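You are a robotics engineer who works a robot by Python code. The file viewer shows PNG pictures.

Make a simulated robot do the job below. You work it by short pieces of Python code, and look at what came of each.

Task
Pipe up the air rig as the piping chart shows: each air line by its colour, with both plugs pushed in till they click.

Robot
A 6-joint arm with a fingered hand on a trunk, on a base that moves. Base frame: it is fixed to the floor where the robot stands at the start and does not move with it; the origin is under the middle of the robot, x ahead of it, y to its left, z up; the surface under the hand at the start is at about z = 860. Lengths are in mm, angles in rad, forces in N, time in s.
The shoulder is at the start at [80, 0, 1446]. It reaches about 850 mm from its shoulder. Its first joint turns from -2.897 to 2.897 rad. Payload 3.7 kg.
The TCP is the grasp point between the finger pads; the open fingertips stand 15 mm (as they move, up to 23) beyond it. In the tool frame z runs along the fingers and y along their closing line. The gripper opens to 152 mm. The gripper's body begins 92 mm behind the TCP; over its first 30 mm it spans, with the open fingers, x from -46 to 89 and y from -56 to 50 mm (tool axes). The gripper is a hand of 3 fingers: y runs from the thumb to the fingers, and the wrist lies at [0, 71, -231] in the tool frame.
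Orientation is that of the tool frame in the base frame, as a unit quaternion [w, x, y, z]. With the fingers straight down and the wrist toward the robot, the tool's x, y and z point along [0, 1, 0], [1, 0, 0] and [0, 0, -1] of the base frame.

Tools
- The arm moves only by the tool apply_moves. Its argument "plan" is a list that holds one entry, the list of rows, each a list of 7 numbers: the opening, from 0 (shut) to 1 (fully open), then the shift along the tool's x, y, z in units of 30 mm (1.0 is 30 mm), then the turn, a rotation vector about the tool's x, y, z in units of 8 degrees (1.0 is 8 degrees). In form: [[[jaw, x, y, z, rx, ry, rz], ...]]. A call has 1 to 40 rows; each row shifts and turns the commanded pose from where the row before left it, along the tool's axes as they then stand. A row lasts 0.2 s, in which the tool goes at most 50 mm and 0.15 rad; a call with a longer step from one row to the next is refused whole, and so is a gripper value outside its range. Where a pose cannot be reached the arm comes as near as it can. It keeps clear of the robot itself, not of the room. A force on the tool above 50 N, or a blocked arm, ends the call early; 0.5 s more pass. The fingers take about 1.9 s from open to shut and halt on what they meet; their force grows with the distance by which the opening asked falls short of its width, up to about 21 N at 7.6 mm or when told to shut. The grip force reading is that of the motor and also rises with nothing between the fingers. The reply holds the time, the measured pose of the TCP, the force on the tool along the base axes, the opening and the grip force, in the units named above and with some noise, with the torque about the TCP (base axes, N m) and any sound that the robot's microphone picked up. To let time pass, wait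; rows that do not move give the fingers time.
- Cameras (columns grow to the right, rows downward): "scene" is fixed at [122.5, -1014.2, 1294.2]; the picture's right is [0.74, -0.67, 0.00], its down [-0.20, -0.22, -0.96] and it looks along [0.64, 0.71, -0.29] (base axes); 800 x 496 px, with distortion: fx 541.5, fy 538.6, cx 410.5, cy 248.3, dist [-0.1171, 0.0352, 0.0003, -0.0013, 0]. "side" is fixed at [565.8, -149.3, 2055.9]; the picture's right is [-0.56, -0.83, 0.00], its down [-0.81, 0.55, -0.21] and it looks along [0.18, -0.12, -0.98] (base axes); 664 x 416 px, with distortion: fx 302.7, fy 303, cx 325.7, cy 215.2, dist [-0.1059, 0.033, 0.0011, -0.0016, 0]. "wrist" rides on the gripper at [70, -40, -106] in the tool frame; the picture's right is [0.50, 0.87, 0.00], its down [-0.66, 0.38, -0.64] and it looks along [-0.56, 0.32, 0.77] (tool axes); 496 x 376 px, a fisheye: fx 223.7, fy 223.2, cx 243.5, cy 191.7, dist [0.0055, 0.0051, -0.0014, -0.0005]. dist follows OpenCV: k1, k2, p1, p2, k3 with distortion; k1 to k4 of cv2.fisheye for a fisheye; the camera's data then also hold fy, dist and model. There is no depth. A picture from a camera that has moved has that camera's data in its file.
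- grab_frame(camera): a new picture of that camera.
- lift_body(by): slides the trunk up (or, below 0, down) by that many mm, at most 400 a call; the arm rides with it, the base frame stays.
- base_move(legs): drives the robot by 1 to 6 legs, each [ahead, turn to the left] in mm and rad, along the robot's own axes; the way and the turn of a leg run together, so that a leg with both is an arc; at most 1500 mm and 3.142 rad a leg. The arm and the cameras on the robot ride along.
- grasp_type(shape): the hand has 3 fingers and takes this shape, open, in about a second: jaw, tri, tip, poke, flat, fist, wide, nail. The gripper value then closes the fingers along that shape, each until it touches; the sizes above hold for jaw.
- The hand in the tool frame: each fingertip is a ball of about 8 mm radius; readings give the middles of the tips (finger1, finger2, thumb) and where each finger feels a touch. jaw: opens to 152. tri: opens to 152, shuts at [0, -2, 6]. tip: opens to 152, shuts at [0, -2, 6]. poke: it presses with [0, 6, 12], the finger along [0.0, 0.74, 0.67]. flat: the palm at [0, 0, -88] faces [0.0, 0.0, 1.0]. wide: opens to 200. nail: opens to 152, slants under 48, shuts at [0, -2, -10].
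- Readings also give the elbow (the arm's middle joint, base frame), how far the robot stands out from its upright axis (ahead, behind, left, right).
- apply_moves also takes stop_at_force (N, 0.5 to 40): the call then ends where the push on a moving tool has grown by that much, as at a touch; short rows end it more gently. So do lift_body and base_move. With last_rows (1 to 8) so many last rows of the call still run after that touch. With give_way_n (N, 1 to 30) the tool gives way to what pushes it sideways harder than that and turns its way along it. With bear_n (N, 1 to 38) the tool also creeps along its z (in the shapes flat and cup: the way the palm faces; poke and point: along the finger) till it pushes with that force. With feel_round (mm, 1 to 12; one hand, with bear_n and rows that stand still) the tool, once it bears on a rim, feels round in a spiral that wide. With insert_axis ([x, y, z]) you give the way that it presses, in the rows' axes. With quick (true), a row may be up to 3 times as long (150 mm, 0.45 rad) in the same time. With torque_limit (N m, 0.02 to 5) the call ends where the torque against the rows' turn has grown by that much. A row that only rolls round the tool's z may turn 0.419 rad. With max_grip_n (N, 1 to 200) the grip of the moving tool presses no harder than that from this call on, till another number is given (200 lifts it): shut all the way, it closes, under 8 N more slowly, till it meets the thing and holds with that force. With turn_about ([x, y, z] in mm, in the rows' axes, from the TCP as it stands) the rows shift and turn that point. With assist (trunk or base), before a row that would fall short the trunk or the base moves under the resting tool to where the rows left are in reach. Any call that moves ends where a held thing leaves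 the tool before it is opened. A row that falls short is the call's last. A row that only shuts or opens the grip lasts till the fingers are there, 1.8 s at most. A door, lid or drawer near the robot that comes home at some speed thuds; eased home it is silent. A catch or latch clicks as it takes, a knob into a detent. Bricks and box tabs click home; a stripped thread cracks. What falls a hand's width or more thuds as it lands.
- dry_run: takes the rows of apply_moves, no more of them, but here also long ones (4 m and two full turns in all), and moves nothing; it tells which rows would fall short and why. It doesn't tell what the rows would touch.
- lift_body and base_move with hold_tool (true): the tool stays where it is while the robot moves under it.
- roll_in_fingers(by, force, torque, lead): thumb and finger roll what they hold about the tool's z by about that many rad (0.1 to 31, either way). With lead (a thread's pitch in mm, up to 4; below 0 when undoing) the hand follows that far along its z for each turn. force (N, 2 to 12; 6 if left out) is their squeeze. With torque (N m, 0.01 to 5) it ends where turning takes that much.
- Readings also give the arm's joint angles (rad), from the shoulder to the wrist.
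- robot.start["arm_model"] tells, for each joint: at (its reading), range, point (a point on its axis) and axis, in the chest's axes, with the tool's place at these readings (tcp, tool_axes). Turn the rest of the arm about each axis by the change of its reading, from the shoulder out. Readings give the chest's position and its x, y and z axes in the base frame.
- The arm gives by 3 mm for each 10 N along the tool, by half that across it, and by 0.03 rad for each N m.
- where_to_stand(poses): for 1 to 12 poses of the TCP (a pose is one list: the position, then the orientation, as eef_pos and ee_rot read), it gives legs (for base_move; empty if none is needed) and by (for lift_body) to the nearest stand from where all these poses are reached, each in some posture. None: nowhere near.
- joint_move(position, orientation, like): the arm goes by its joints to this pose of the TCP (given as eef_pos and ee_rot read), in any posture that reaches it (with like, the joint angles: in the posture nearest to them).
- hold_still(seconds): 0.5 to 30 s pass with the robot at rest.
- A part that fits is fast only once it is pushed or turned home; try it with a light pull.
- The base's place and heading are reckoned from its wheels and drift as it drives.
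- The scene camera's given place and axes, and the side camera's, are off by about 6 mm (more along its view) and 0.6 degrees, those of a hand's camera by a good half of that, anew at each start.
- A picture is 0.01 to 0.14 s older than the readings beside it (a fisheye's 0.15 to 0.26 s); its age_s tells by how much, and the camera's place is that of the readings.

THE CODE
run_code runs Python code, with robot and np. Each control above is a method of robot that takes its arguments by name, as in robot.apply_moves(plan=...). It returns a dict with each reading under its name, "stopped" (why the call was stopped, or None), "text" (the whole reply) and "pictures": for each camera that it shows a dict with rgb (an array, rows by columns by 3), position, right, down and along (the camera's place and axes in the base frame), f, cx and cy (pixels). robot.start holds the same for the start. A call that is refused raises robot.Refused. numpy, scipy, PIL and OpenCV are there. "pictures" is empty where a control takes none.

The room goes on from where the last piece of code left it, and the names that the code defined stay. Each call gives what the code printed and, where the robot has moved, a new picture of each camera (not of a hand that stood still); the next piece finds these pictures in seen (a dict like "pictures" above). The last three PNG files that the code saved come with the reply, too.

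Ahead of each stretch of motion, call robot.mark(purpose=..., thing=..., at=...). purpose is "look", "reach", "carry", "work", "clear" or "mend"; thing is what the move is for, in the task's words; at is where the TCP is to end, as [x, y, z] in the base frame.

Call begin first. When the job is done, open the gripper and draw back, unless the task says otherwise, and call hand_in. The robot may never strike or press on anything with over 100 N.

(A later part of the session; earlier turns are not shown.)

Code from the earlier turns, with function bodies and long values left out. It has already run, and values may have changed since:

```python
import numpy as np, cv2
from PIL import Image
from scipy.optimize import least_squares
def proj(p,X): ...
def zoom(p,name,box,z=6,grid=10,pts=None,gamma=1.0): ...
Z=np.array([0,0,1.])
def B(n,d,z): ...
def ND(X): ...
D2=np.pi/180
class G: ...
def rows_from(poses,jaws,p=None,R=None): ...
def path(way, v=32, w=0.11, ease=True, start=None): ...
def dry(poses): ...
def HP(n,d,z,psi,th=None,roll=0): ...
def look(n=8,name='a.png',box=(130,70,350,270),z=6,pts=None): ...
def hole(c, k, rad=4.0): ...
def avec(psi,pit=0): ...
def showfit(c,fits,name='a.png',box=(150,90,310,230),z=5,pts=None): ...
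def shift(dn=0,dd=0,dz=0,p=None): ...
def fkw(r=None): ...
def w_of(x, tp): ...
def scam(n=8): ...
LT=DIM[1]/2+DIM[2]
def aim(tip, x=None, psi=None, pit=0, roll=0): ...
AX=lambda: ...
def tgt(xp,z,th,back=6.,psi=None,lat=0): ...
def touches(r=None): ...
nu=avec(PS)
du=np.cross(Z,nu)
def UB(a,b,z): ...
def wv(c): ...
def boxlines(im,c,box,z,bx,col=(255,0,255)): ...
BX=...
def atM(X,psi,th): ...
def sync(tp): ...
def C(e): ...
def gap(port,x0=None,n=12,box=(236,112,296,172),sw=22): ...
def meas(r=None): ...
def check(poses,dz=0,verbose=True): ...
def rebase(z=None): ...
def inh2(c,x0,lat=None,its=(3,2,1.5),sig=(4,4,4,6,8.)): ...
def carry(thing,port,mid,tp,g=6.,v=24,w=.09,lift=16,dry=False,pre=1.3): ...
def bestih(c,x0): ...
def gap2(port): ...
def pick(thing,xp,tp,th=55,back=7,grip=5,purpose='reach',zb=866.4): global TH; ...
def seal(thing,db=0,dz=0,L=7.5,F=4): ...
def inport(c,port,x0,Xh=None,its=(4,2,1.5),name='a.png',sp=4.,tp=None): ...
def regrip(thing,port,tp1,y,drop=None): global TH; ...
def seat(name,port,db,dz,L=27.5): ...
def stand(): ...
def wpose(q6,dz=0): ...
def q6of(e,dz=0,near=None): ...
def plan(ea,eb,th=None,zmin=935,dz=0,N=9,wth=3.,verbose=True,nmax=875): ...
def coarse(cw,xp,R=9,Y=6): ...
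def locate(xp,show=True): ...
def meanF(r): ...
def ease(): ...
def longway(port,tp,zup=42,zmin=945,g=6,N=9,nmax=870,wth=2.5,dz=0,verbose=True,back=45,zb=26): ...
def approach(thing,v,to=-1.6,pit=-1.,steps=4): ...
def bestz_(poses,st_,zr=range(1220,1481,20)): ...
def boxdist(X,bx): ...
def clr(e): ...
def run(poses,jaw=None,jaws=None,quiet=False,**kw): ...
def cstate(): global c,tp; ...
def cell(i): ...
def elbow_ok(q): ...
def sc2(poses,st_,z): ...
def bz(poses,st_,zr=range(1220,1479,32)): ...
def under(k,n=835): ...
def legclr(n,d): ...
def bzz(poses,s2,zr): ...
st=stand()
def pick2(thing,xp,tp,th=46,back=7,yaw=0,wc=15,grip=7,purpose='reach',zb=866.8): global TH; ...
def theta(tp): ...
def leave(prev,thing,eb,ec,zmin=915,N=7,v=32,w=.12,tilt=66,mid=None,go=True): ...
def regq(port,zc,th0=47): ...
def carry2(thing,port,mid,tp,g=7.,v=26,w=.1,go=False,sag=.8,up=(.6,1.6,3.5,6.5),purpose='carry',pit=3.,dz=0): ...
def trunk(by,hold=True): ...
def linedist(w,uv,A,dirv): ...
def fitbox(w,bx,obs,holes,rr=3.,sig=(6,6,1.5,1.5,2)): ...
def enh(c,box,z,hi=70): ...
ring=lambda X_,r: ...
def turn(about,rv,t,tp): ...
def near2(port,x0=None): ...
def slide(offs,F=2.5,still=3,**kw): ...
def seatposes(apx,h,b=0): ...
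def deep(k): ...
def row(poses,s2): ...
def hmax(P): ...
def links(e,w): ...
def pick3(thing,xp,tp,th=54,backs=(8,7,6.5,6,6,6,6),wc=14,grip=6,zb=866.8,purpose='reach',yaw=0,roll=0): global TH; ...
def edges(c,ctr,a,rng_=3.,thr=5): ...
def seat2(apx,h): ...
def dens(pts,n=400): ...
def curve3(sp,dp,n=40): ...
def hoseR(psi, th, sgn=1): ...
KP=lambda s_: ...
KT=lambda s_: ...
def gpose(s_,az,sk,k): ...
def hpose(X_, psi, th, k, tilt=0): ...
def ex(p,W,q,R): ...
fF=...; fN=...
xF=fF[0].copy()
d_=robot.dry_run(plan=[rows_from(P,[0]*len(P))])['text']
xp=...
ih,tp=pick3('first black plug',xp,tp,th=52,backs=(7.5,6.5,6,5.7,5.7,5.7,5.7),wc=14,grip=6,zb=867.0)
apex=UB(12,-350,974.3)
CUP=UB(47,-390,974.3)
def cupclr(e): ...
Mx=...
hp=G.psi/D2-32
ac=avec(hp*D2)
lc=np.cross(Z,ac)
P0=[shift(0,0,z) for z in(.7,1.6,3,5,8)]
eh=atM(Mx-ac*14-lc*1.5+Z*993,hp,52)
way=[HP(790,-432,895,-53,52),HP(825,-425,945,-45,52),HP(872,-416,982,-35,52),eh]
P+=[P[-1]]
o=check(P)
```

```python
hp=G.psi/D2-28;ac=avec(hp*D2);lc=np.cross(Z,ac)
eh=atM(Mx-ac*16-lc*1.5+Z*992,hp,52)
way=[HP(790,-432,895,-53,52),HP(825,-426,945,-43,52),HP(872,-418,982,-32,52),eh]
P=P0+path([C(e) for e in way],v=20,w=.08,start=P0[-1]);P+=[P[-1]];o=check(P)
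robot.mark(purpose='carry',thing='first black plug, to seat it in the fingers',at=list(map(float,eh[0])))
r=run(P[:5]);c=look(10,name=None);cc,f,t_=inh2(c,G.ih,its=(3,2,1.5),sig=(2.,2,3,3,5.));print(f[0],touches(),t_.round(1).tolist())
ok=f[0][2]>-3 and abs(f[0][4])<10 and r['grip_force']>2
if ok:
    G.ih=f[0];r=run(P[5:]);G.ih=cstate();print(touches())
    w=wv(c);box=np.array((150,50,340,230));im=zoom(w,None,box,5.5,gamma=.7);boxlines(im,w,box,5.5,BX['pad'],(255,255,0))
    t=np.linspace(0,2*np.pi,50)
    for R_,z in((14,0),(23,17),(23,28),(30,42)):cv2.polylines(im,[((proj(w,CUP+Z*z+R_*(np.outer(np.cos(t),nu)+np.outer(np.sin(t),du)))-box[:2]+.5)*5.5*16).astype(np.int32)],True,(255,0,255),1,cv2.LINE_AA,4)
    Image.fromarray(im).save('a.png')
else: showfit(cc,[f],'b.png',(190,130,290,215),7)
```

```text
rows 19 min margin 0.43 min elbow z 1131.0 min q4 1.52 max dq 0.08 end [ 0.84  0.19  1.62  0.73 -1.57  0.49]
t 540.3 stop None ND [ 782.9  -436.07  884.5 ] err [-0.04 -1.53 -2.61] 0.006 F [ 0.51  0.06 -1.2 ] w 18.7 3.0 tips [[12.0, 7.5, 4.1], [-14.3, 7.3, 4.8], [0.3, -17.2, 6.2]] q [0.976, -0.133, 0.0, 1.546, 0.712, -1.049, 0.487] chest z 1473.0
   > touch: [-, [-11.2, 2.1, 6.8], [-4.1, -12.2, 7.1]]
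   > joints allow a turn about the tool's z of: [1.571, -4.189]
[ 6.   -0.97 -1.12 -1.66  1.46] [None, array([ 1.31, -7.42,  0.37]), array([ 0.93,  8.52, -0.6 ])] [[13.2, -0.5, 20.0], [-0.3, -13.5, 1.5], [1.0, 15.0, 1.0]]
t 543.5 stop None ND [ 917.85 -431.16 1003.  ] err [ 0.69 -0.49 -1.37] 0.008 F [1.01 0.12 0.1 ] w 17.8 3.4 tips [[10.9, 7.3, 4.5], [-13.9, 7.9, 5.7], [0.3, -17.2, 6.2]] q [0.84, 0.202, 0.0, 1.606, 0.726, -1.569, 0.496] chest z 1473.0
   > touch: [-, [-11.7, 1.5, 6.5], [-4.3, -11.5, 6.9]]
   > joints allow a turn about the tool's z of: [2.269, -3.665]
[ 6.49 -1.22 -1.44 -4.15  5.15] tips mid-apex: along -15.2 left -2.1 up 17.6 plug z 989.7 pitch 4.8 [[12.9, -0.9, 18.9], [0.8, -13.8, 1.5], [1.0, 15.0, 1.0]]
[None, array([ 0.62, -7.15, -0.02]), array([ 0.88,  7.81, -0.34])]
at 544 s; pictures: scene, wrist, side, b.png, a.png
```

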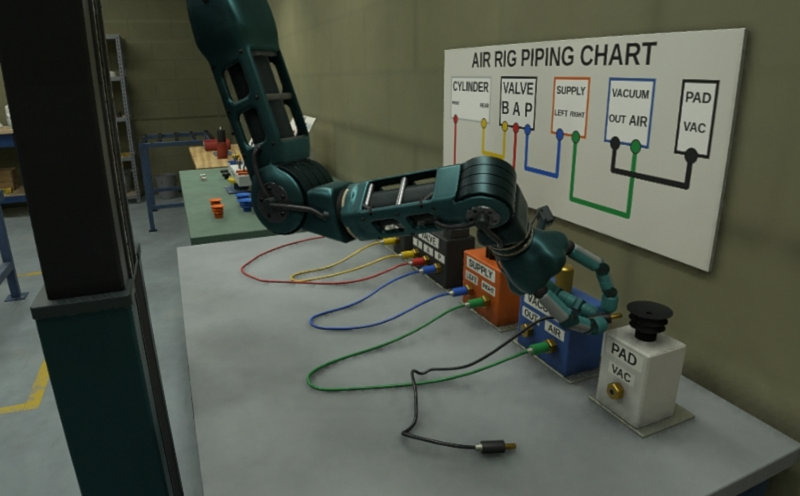

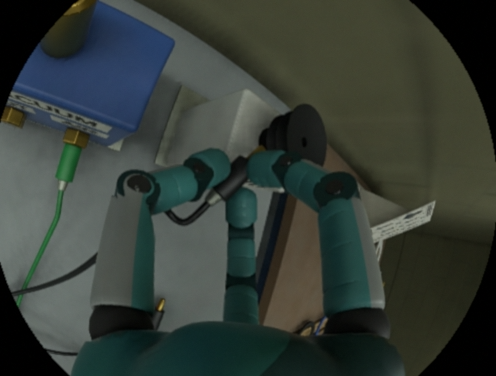

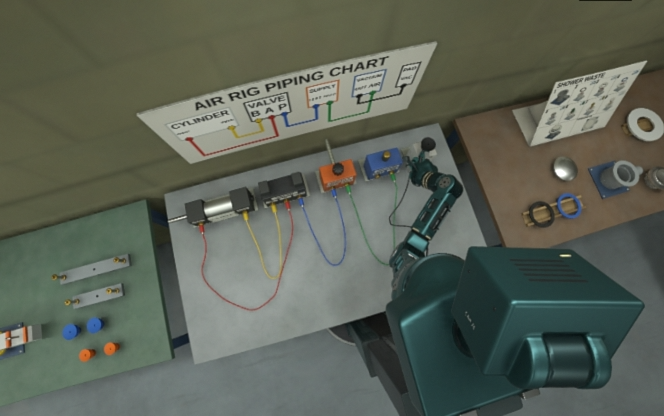

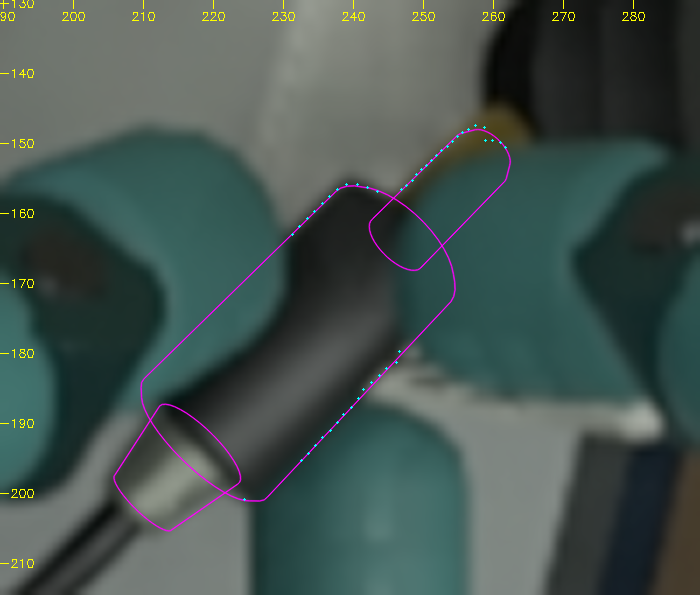

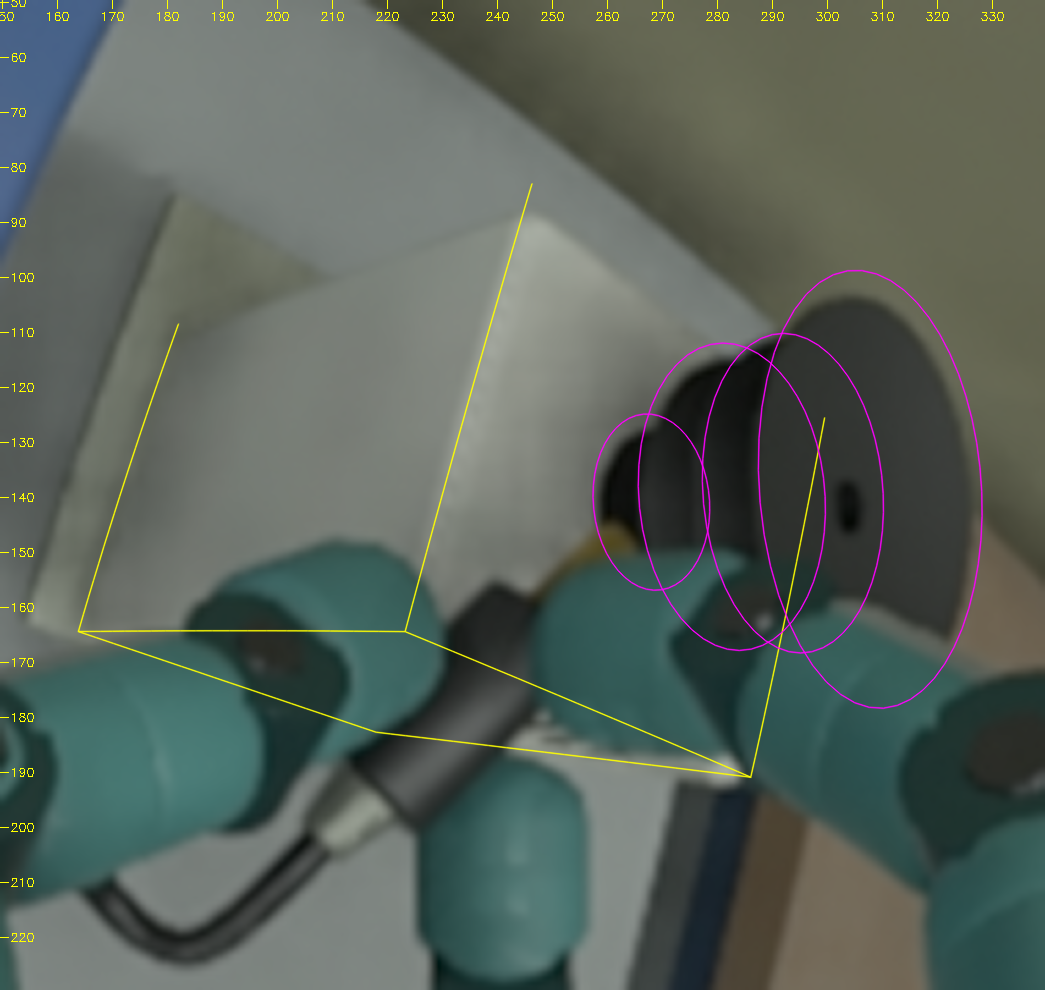

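```python
G.ih=np.array([7,-1.1,-1.,1,11.]);G.ih=cstate();G.ih=cstate()
c=look(24,name=None);w=wv(c)
box=np.array((150,75,310,205));im=cv2.resize(w['rgbf'][75:205,150:310],None,fx=7,fy=7,interpolation=cv2.INTER_CUBIC);im=(np.clip((im-85)/90,0,1)*255).astype(np.uint8).copy()
for x in range(150,310,10):cv2.putText(im,str(x),(int((x-150+.5)*7)-12,12),0,.4,(255,255,0));cv2.line(im,(int((x-150+.5)*7),14),(int((x-150+.5)*7),22),(255,255,0))
for y in range(80,205,10):cv2.putText(im,str(y),(10,int((y-75+.5)*7)+4),0,.4,(255,255,0));cv2.line(im,(0,int((y-75+.5)*7)),(8,int((y-75+.5)*7)),(255,255,0))
Image.fromarray(im).save('a.png');s=scam(10);zoom(s,'c.png',(575,290,685,375),9,gamma=.8,pts=proj(s,np.array([apex,UB(12,-430,974.3),tp[0]+tp[1]@np.array(G.r['fingertips'][1]),w_of(G.ih,tp)[0]+w_of(G.ih,tp)[1]*LT])));
```

```text
[ 6.13 -0.72 -0.58  1.91 16.16] tips mid-apex: along -15.2 left -2.1 up 17.6 plug z 990.5 pitch 15.9 [[12.9, -0.9, 18.9], [0.8, -13.8, 1.5], [1.0, 15.0, 1.0]]
[ 5.85 -0.65 -0.55  2.78 17.66] tips mid-apex: along -15.2 left -2.1 up 17.6 plug z 990.6 pitch 17.4 [[12.9, -0.9, 18.9], [0.8, -13.8, 1.5], [1.0, 15.0, 1.0]]
at 544 s; pictures: b.png, a.png, c.png
```

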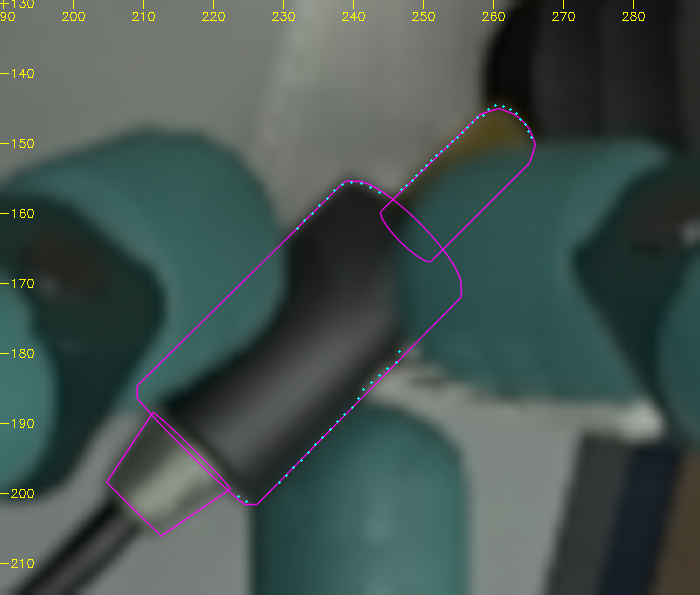

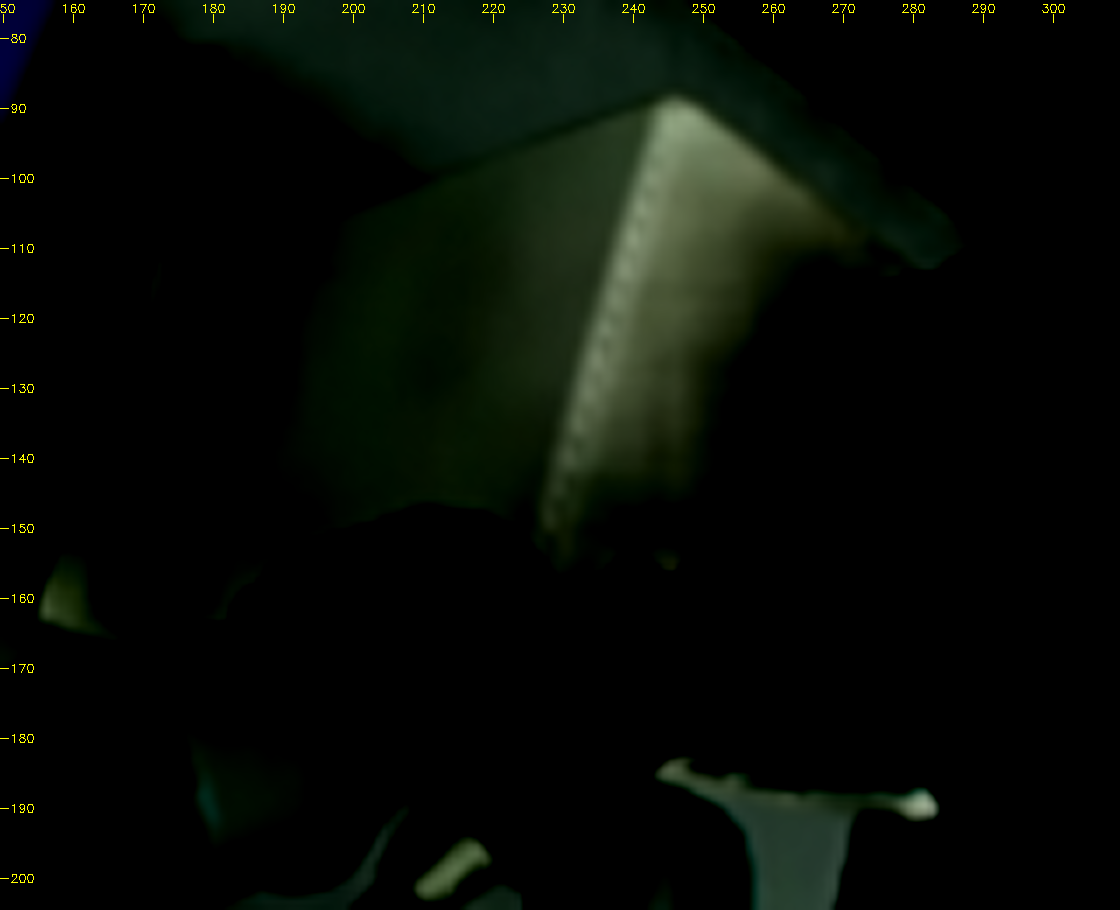

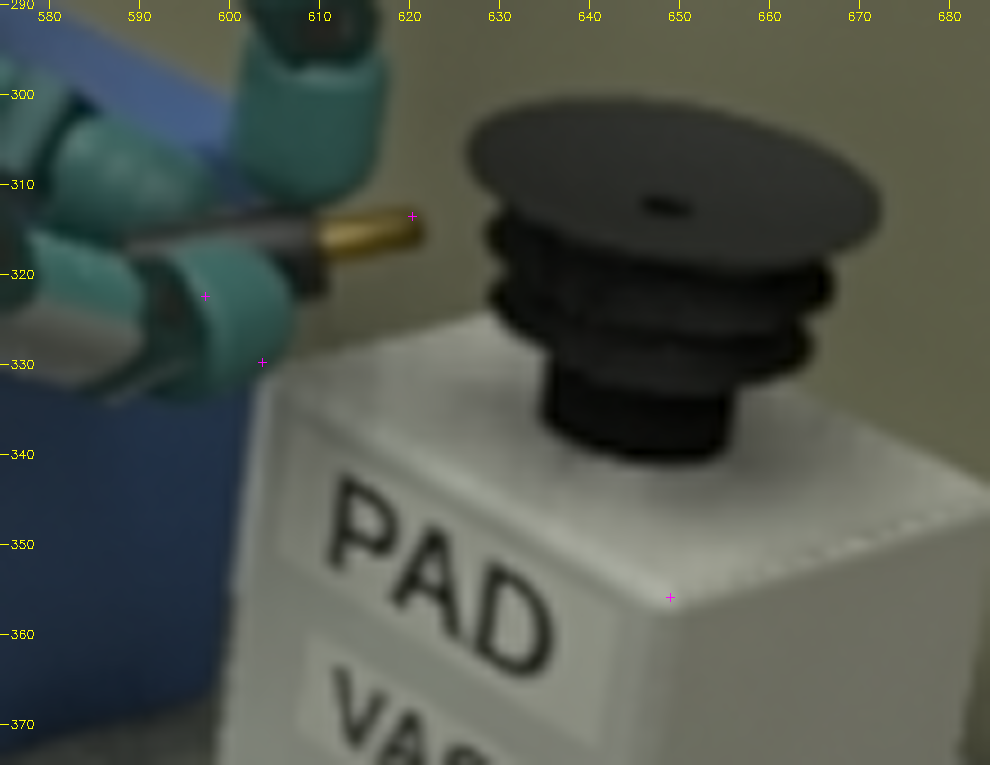

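```python
a0,a1,b0,b1,z0,z1=BX['pad'];rr=3.
def resb(x):
    t=B(*x[:3]);o=[]
    for uv in((241.3,102),(235.3,124),(230.3,142)):o.append(linedist(w,uv,UB(a0,b1-rr*.293,z1-rr*.293)+t,nu)/1.5)
    for uv in((255,93.7),(265,101.3)):o.append(abs(linedist(w,uv,UB(a1-rr,b0,z1-rr)+t,du))-rr)
    for uv in((215,98.7),(235,91.5)):o.append(abs(linedist(w,uv,UB(a1-rr,b1-rr,z1)+t,Z))-rr)
    for uv in((262,191.3),(280,192)):o.append(abs(linedist(w,uv,UB(a0+rr,b0+rr,z1)+t,Z))-rr)
    for uv in((177,120),(168.3,148)):o.append(linedist(w,uv,UB(a0,b1,z0)+t,nu)/2)
    return np.r_[np.array(o)/.5,x/np.array([6,6,1.5])]
so=least_squares(resb,np.zeros(3));print(so.x.round(2),(so.fun*.5).round(1));xb=so.x
print('fk-meas',ND(fkw()[0]-meas()[0]));uvh,o_,sc_=hole(w,'OUT',5);print('OUT hole px offset',o_,sc_)
```

```text
[-3.3  -0.05  1.03] [ 0.1 -0.  -0.   0.3  0.3 -0.4 -0.3  0.8 -0.9  0.6  0.3 -0.3 -0.   0.3]
fk-meas [ 0.63 -0.99  0.28]
OUT hole px offset (np.float64(1.0), np.float64(-3.5)) 18.375576
at 544 s; pictures: none, as the robot has not moved
```

```python
apt=apex+B(-3,0,.7);Mx=apt.copy();Mx[2]=0;zt=apt[2];sync(tp)
E=[C(atM(Mx+ac*b+lc*l+Z*(zt+z),hp,t)) for b,l,z,t in((-10.5,-2,15,50.5),(-8,-2,12.6,48.7),(-5.5,-2,11,47.5),(-3.5,-2,10,47),(-2,-2,9.3,47),(-1,-2,9,47),(-1,-2,9,47),(-1,-2,9,47))]
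o=check(E)
robot.mark(purpose='work',thing='seat the first black plug deeper in the fingers',at=list(map(float,atM(Mx+Z*(zt-1),hp,74)[0])))
r=run(E,jaws=[G.jaw]*4+[10/152]*4,max_grip_n=4);G.ih=np.array([6,-1,-.8,1,8.]);G.ih=cstate();G.ih=cstate();print(touches())
s=scam(10);zoom(s,'c.png',(585,295,665,350),11,gamma=.8);
```

```text
rows 8 min margin 0.39 min elbow z 1148.0 min q4 1.53 max dq 0.03 end [ 0.82  0.27  1.53  0.69 -1.61  0.54]
t 545.2 stop None ND [ 927.85 -439.76  994.6 ] err [ 0.27 -2.18 -1.74] 0.004 F [-0.79 -0.16  1.3 ] w 17.8 3.2 tips [[10.9, 7.3, 4.5], [-13.9, 7.9, 5.7], [0.3, -17.2, 6.2]] q [0.819, 0.278, 0.0, 1.513, 0.691, -1.602, 0.539] chest z 1473.1
   > mean force: [-0.45, 0.39, 0.41]
   > touch: [-, [-10.8, 2.0, 5.7], [-4.3, -10.5, 7.0]]
   > joints allow a turn about the tool's z of: [2.094, -3.665]
[ 6.11 -0.7  -0.44  1.59 15.2 ] tips mid-apex: along -0.8 left -3.0 up 9.4 plug z 982.7 pitch 10.5 [[12.9, -0.9, 18.9], [0.8, -13.8, 1.5], [1.0, 15.0, 1.0]]
[ 5.94 -0.68 -0.46  2.22 16.38] tips mid-apex: along -0.8 left -3.0 up 9.4 plug z 982.7 pitch 11.6 [[12.9, -0.9, 18.9], [0.8, -13.8, 1.5], [1.0, 15.0, 1.0]]
[None, array([ 0.62, -7.13,  1.29]), array([ 1.27,  6.94, -0.  ])]
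at 545 s; pictures: scene, wrist, side, b.png, c.png
```

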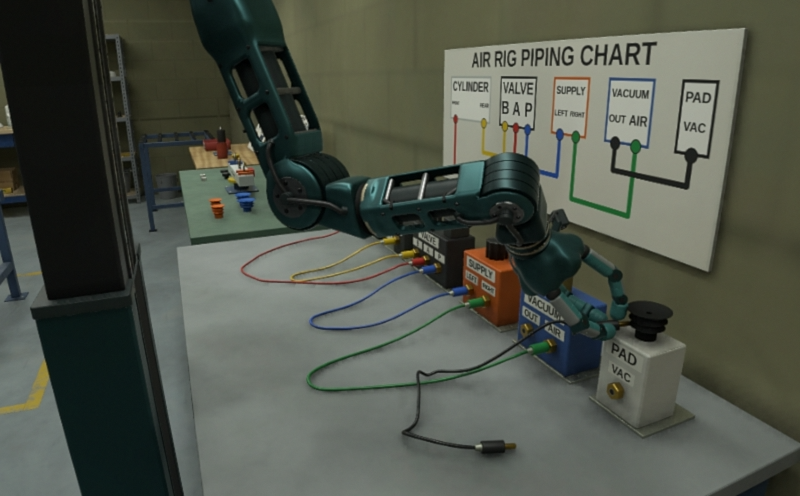

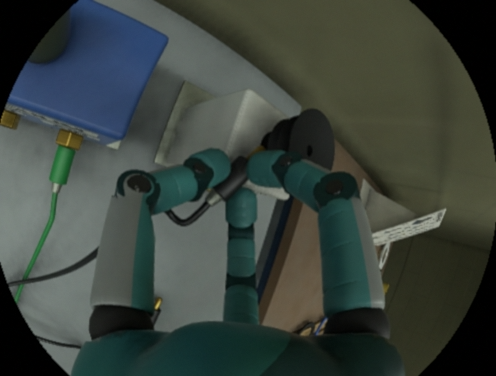

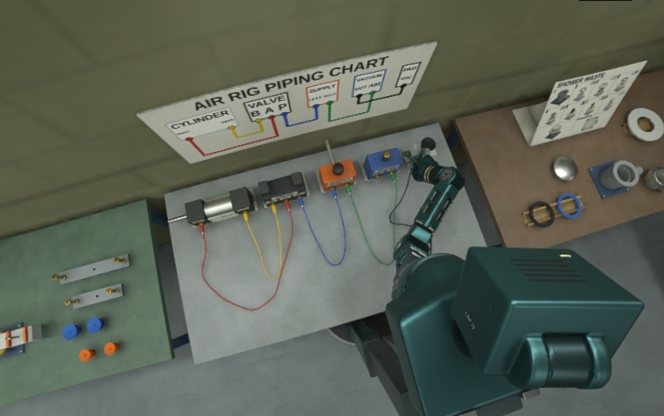

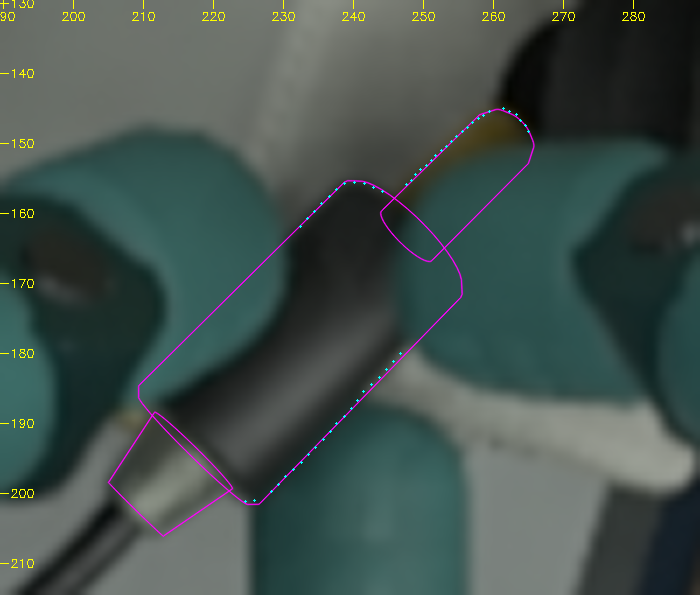

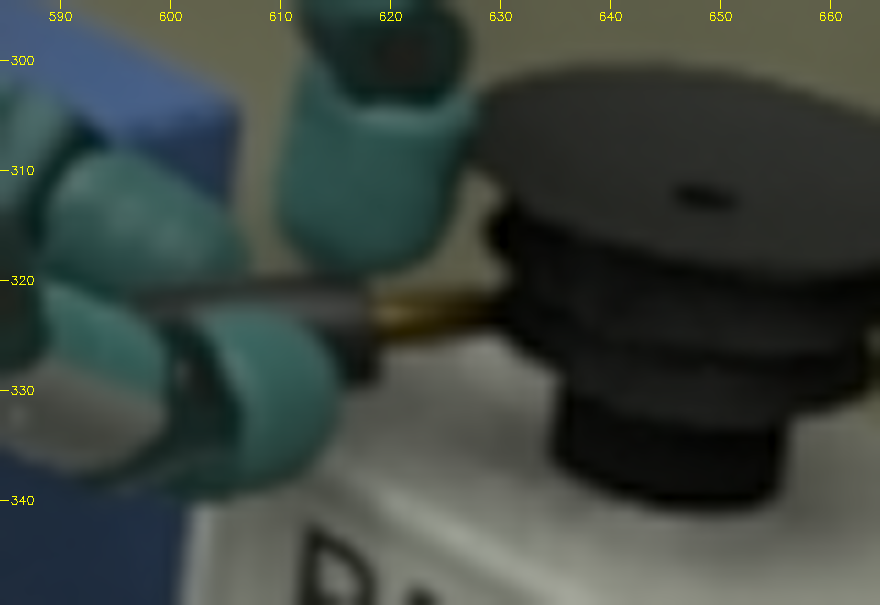

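```python
sync(tp)
E=[C(atM(Mx+ac*b+lc*l+Z*(zt+z),hp,t)) for b,l,z,t in((-.8,-2.8,8,48),(-.8,-2.6,6.5,50),(-.8,-2.5,5,52.5),(-1,-2.5,3.6,55.5),(-1.2,-2.5,2.3,59),(-1.5,-2.5,1.1,63),(-1.8,-2.5,0,67),(-2,-2.5,-1,71),(-2.2,-2.5,-2,74))];E+=[E[-1]]*3
o=check(E);d_=robot.dry_run(plan=[rows_from(E,[0]*len(E))])['text'];print(d_.split('\n')[0])
if 'every row is in reach' in d_:
    r=run(E,max_grip_n=2.5)
    TH=74*D2;G.ih=np.array([6,-1,9.5,0,3.]);G.ih=cstate();G.ih=cstate();print(touches())
    s=scam(10);zoom(s,'c.png',(585,295,665,350),11,gamma=.8);
```

```text
rows 12 min margin 0.41 min elbow z 1136.0 min q4 1.42 max dq 0.11 end [ 0.9   0.08  1.42  1.   -1.16 -0.05]
every row is in reach
t 548.1 stop None ND [ 922.05 -433.99  984.7 ] err [-0.13  0.3   0.11] 0.005 F [ 0.06 -0.82  2.1 ] w 18.1 2.1 tips [[14.9, 9.6, 4.9], [-13.9, 7.9, 5.7], [0.2, -15.7, 5.9]] q [0.899, 0.086, 0.0, 1.408, 1.007, -1.162, -0.054] chest z 1473.1
   > mean force: [-0.43, -0.31, 2.5]
   > touch: [[10.0, 6.5, 9.4], [-8.3, 4.1, 3.5], [-1.3, -9.0, 4.6]]
   > joints allow a turn about the tool's z of: [2.094, -3.665]
[ 4.2  -1.39  8.72 -3.38 13.77] tips mid-apex: along -3.3 left -1.8 up -1.0 plug z 981.8 pitch 13.6 [[6.5, -0.9, 26.7], [0.2, -13.8, 1.7], [0.5, 13.7, 2.0]]
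[ 3.9  -1.21  8.93 -0.84 17.94] tips mid-apex: along -3.3 left -1.8 up -1.0 plug z 982.0 pitch 17.8 [[6.5, -0.9, 26.7], [0.2, -13.8, 1.7], [0.5, 13.7, 2.0]]
[array([ 9.24, -0.63, 19.88]), array([-1.13, -7.7 ,  5.12]), array([-0.21,  7.14,  4.35])]
at 548 s; pictures: scene, wrist, side, b.png, c.png
```

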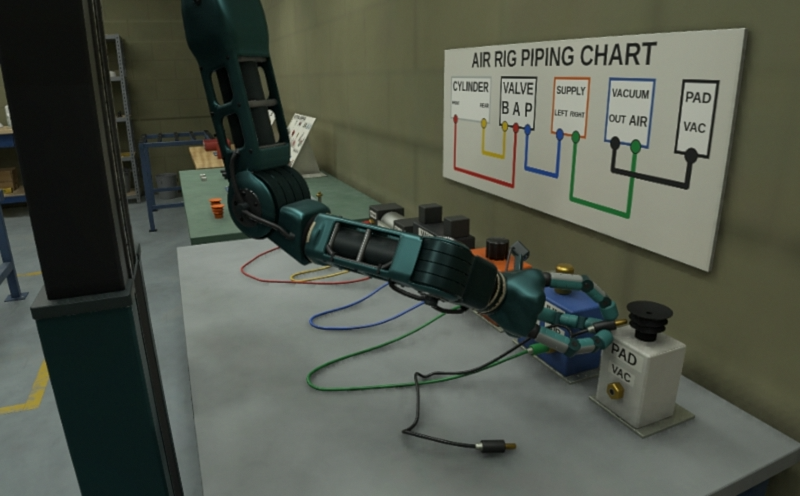

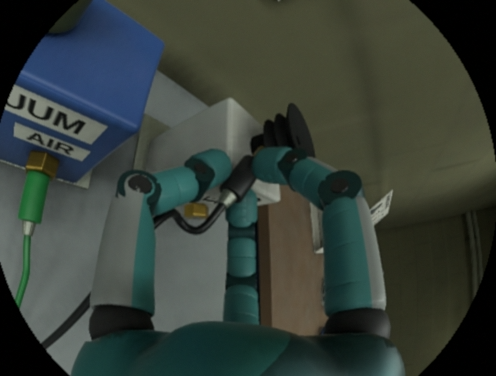

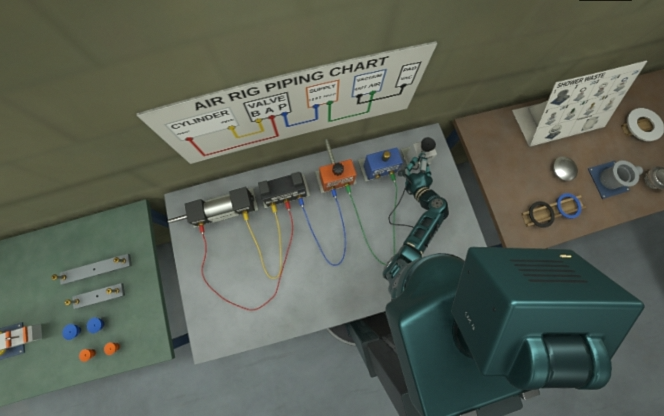

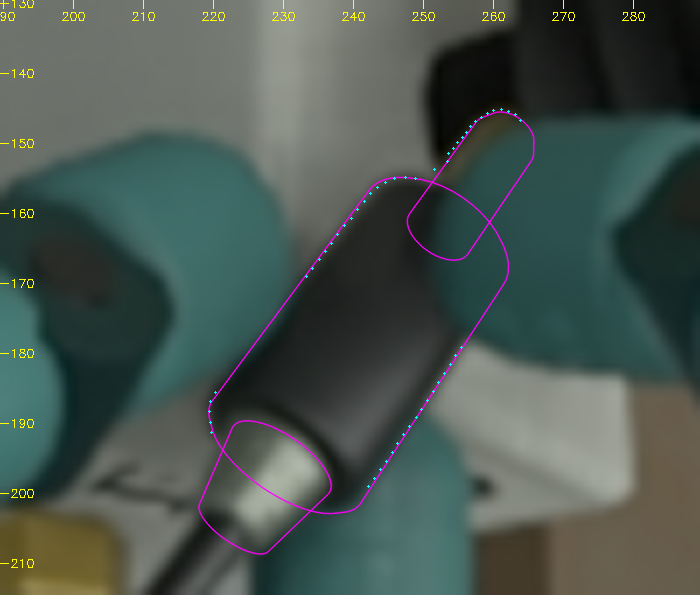

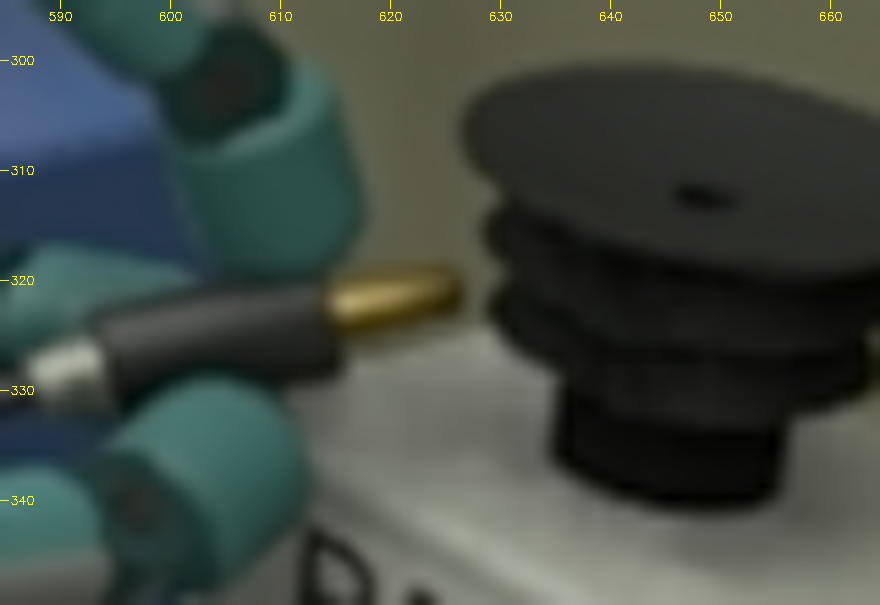

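```python
p0=G.p.copy();E=[(p0+ac*a+lc*l+Z*z,G.R) for a,l,z in((.7,-.4,-.2),(1.4,-.8,-.5),(1.6,-.9,-.8),(1.6,-.9,-.9),(1.6,-.9,-.9),(1.6,-.9,-.9),(1.6,-.9,-.9),(1.6,-.9,-.9))]
r=run(E,jaws=[G.jaw]*2+[0]*6,max_grip_n=7);G.ih=np.array([4,-1,9,0,9.]);G.ih=cstate();G.ih=cstate();print(touches())
s=scam(10);zoom(s,'c.png',(585,295,665,350),11,gamma=.8);
```

```text
t 549.9 stop None ND [ 922.23 -436.46  983.6 ] err [-0.95 -0.63 -0.09] 0.006 F [-0.31  0.63  4.4 ] w 18.1 6.8 tips [[14.2, 8.0, 5.1], [-13.1, 7.1, 5.0], [0.0, -14.2, 4.8]] q [0.899, 0.091, 0.0, 1.4, 1.009, -1.161, -0.059] chest z 1473.2
   > mean force: [-0.69, 0.82, 4.05]
   > touch: [[9.0, 6.2, 8.1], [-8.0, 3.2, 3.9], [-2.1, -8.1, 3.4]]
   > joints allow a turn about the tool's z of: [2.094, -3.665]
[ 2.9  -1.24  9.27  0.03 12.91] tips mid-apex: along -2.0 left -2.7 up -1.6 plug z 981.8 pitch 12.9 [[6.3, 0.2, 25.3], [-0.4, -12.7, 2.2], [-0.4, 12.3, 2.9]]
[ 2.82 -1.22  9.29  0.17 13.19] tips mid-apex: along -2.0 left -2.7 up -1.6 plug z 981.8 pitch 13.2 [[6.3, 0.2, 25.3], [-0.4, -12.7, 2.2], [-0.4, 12.3, 2.9]]
[array([ 7.71, -0.87, 19.27]), array([-0.8 , -6.77,  4.83]), array([-1.43,  5.96,  4.45])]
at 550 s; pictures: scene, wrist, side, b.png, c.png
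```

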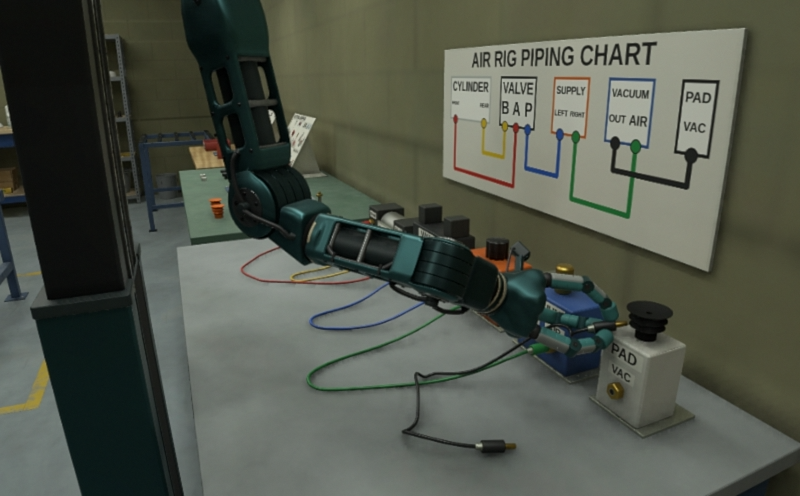

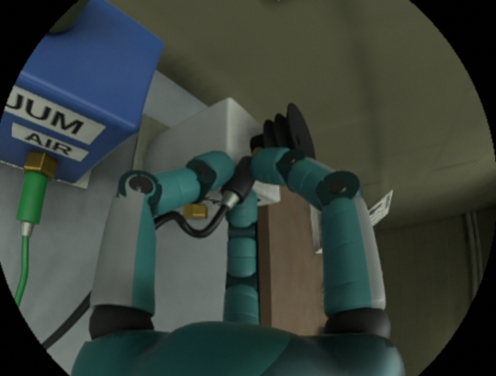

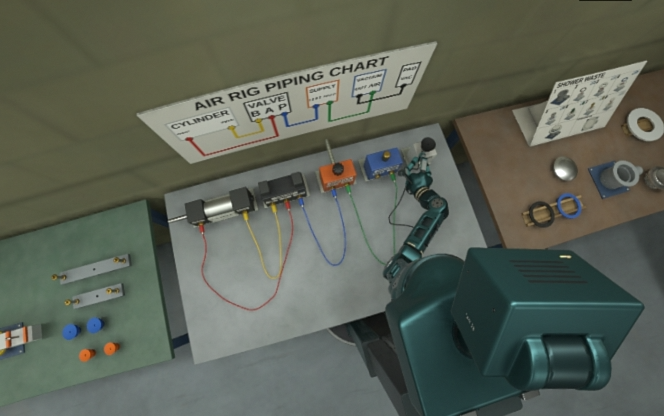

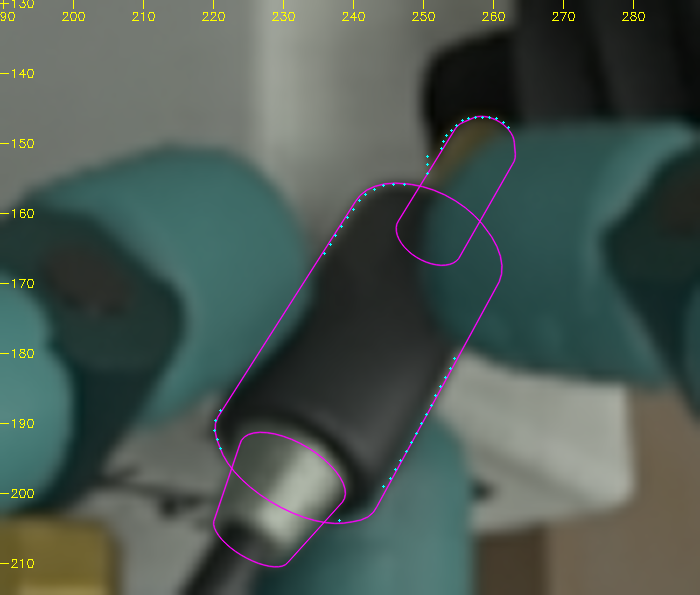

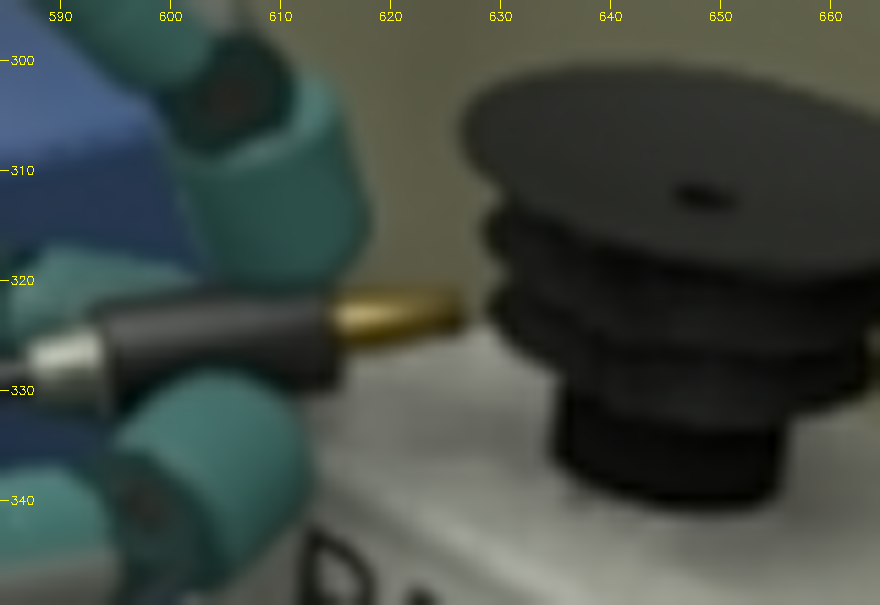

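```python
p0=G.p.copy();E=[(p0+ac*a+Z*z,G.R) for a,z in((0,.6),(-.3,1.5),(-1,2.6),(-2.5,4),(-5,5.5),(-8,7),(-8,7))]
robot.mark(purpose='carry',thing='first black plug to VACUUM OUT',at=list(map(float,HP(872,-275,896,0,74)[0])))
r=run(E,jaw=0,max_grip_n=8);G.ih=np.array([2.8,-1,8.3,0,5.]);G.ih=cstate();G.ih=cstate();print(touches())
for zc in(1474,1440,1400):print(zc,regq('OUT',zc,th0=66))
for z in(896,920,945,965):print(z,[round(float(sc2([HP(n,d,z,h,74)],st,1473.8)),2) for n,d,h in((870,-275,0),(870,-275,-10),(870,-320,0),(870,-320,-12),(875,-380,-18))])
```

```text
t 551.6 stop None ND [ 915.73 -432.7   987.7 ] err [-0.37 -0.59 -2.99] 0.007 F [-1.2  -0.19  0.  ] w 17.9 5.3 tips [[13.2, 7.9, 4.4], [-13.1, 7.1, 5.0], [0.0, -15.1, 4.8]] q [0.908, 0.066, 0.0, 1.454, 0.997, -1.185, -0.033] chest z 1472.2
   > touch: [[7.8, 5.6, 8.1], [-8.0, 3.8, 3.6], [-0.6, -8.8, 4.3]]
   > joints allow a turn about the tool's z of: [2.094, -3.665]
[ 3.16 -1.05  8.63  0.39 10.16] tips mid-apex: along -9.5 left -2.7 up 3.4 plug z 986.2 pitch 9.9 [[5.4, -0.2, 24.6], [-0.4, -12.7, 2.2], [-0.5, 13.1, 2.4]]
[ 3.11 -1.06  8.6   0.64 10.42] tips mid-apex: along -9.5 left -2.7 up 3.4 plug z 986.2 pitch 10.2 [[5.4, -0.2, 24.6], [-0.4, -12.7, 2.2], [-0.5, 13.1, 2.4]]
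[array([ 7.34, -0.95, 17.98]), array([-1.01, -7.29,  5.2 ]), array([-0.3 ,  7.32,  5.11])]
1474 margin 0.54 maxdq 0.05 min|q5| 1.30 minq4 1.08 elbow z 1131
1440 margin 0.46 maxdq 0.05 min|q5| 1.37 minq4 1.30 elbow z 1097
1400 margin 0.37 maxdq 0.04 min|q5| 1.44 minq4 1.50 elbow z 1057
896 [0.57, 0.42, 0.48, 0.58, 0.5]
920 [0.52, 0.34, 0.44, 0.53, 0.6]
945 [0.46, 0.28, 0.39, 0.48, 0.66]
965 [0.42, 0.25, 0.34, 0.45, 0.62]
at 552 s; pictures: scene, wrist, side, b.png
```

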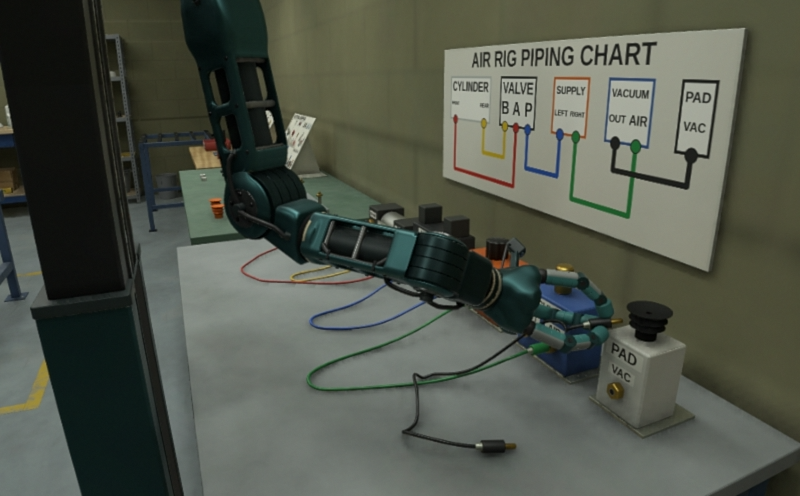

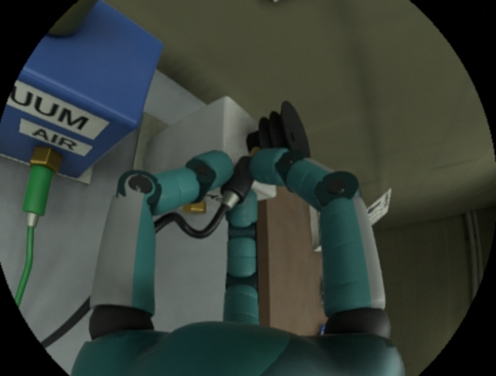

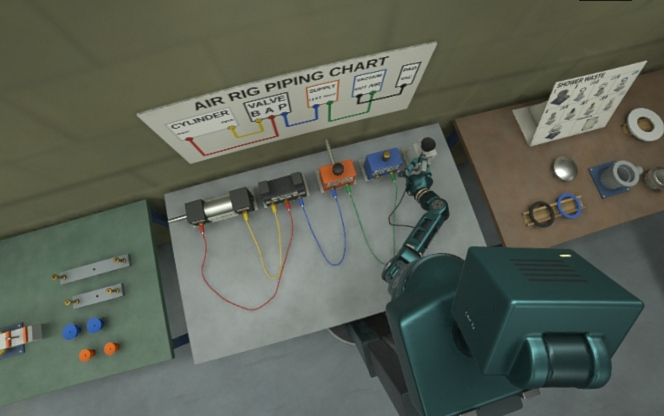

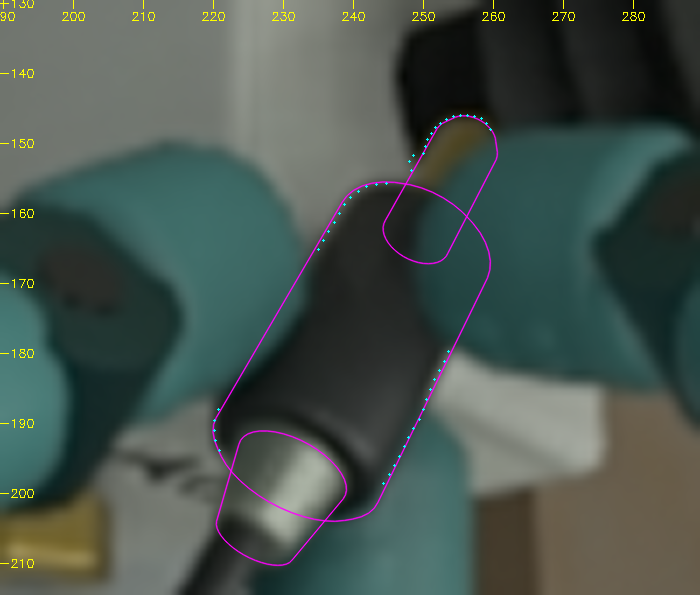

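```python
G.r['text']=G.r['text'].replace('mean force','mf')
sync(tp);x=G.ih.copy();x[4]=5;x[1]=-1.07;x[3]=0;x[2]=8.2;X=G.X['OUT']+B(-1.5,0,0)
e=aim(X-AX()*11,x);e1=aim(X-AX()*22+Z*14,x);e2=aim(X-AX()*26+Z*42-du*14,x)
mid=[HP(888,-410,975,-23,73),HP(866,-350,964,-10,71),e2,e1,e]
P=path([C(q) for q in mid],v=22,w=.08);P+=[P[-1]];o=check(P);d_=robot.dry_run(plan=[rows_from(P,[0]*len(P))])['text'];print(d_.split('\n')[0],[clr(q) for q in P[::2]])
if 'every row is in reach' in d_:
    r=run(P);print(touches());ih,Xh,tp=gap('OUT',G.ih+[0,0,0,0,-3],n=20,box=(205,115,295,210))
```

```text
rows 14 min margin 0.39 min elbow z 1131.0 min q4 1.36 max dq 0.09 end [ 0.88 -0.07  1.36  0.96 -1.46 -0.43]
every row is in reach [{'vac': (27.3, 4), 'pad': (-5.1, 0)}, {'pad': (22.6, 0)}, {}, {}, {}, {}, {'vac': (28.9, 0)}]
t 554.4 stop None ND [ 871.53 -274.38  909.2 ] err [ 1.32 -1.14 -0.35] 0.01 F [-0.76 -0.25  1.  ] w 17.9 5.4 tips [[13.2, 7.9, 4.4], [-13.1, 7.1, 5.0], [0.0, -15.1, 4.8]] q [0.876, -0.061, 0.0, 1.347, 0.972, -1.459, -0.429] chest z 1472.2
   > touch: [[7.9, 4.6, 7.3], [-8.6, 4.2, 3.6], [-0.6, -8.5, 3.9]]
   > joints allow a turn about the tool's z of: [2.618, -2.269]
[array([ 6.46, -0.03, 17.8 ]), array([-1.09, -7.94,  4.89]), array([-0.65,  7.06,  5.37])]
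hole [-1.   -0.25] 215 Xh-map [-0.4  -0.78  0.  ] 
ih [ 3.32 -1.1   8.74 -0.34 11.91] [0.44 0.27 0.31 0.75 0.97] f1 [ 5.39 -0.24 24.6 ] 
tip-hole [-10.27   0.4    6.07] yaw,pitch [-0.5  7.3] z of 3 readings [909.8 909.2 907.7]
at 554 s; pictures: scene, wrist, side, a.png
```

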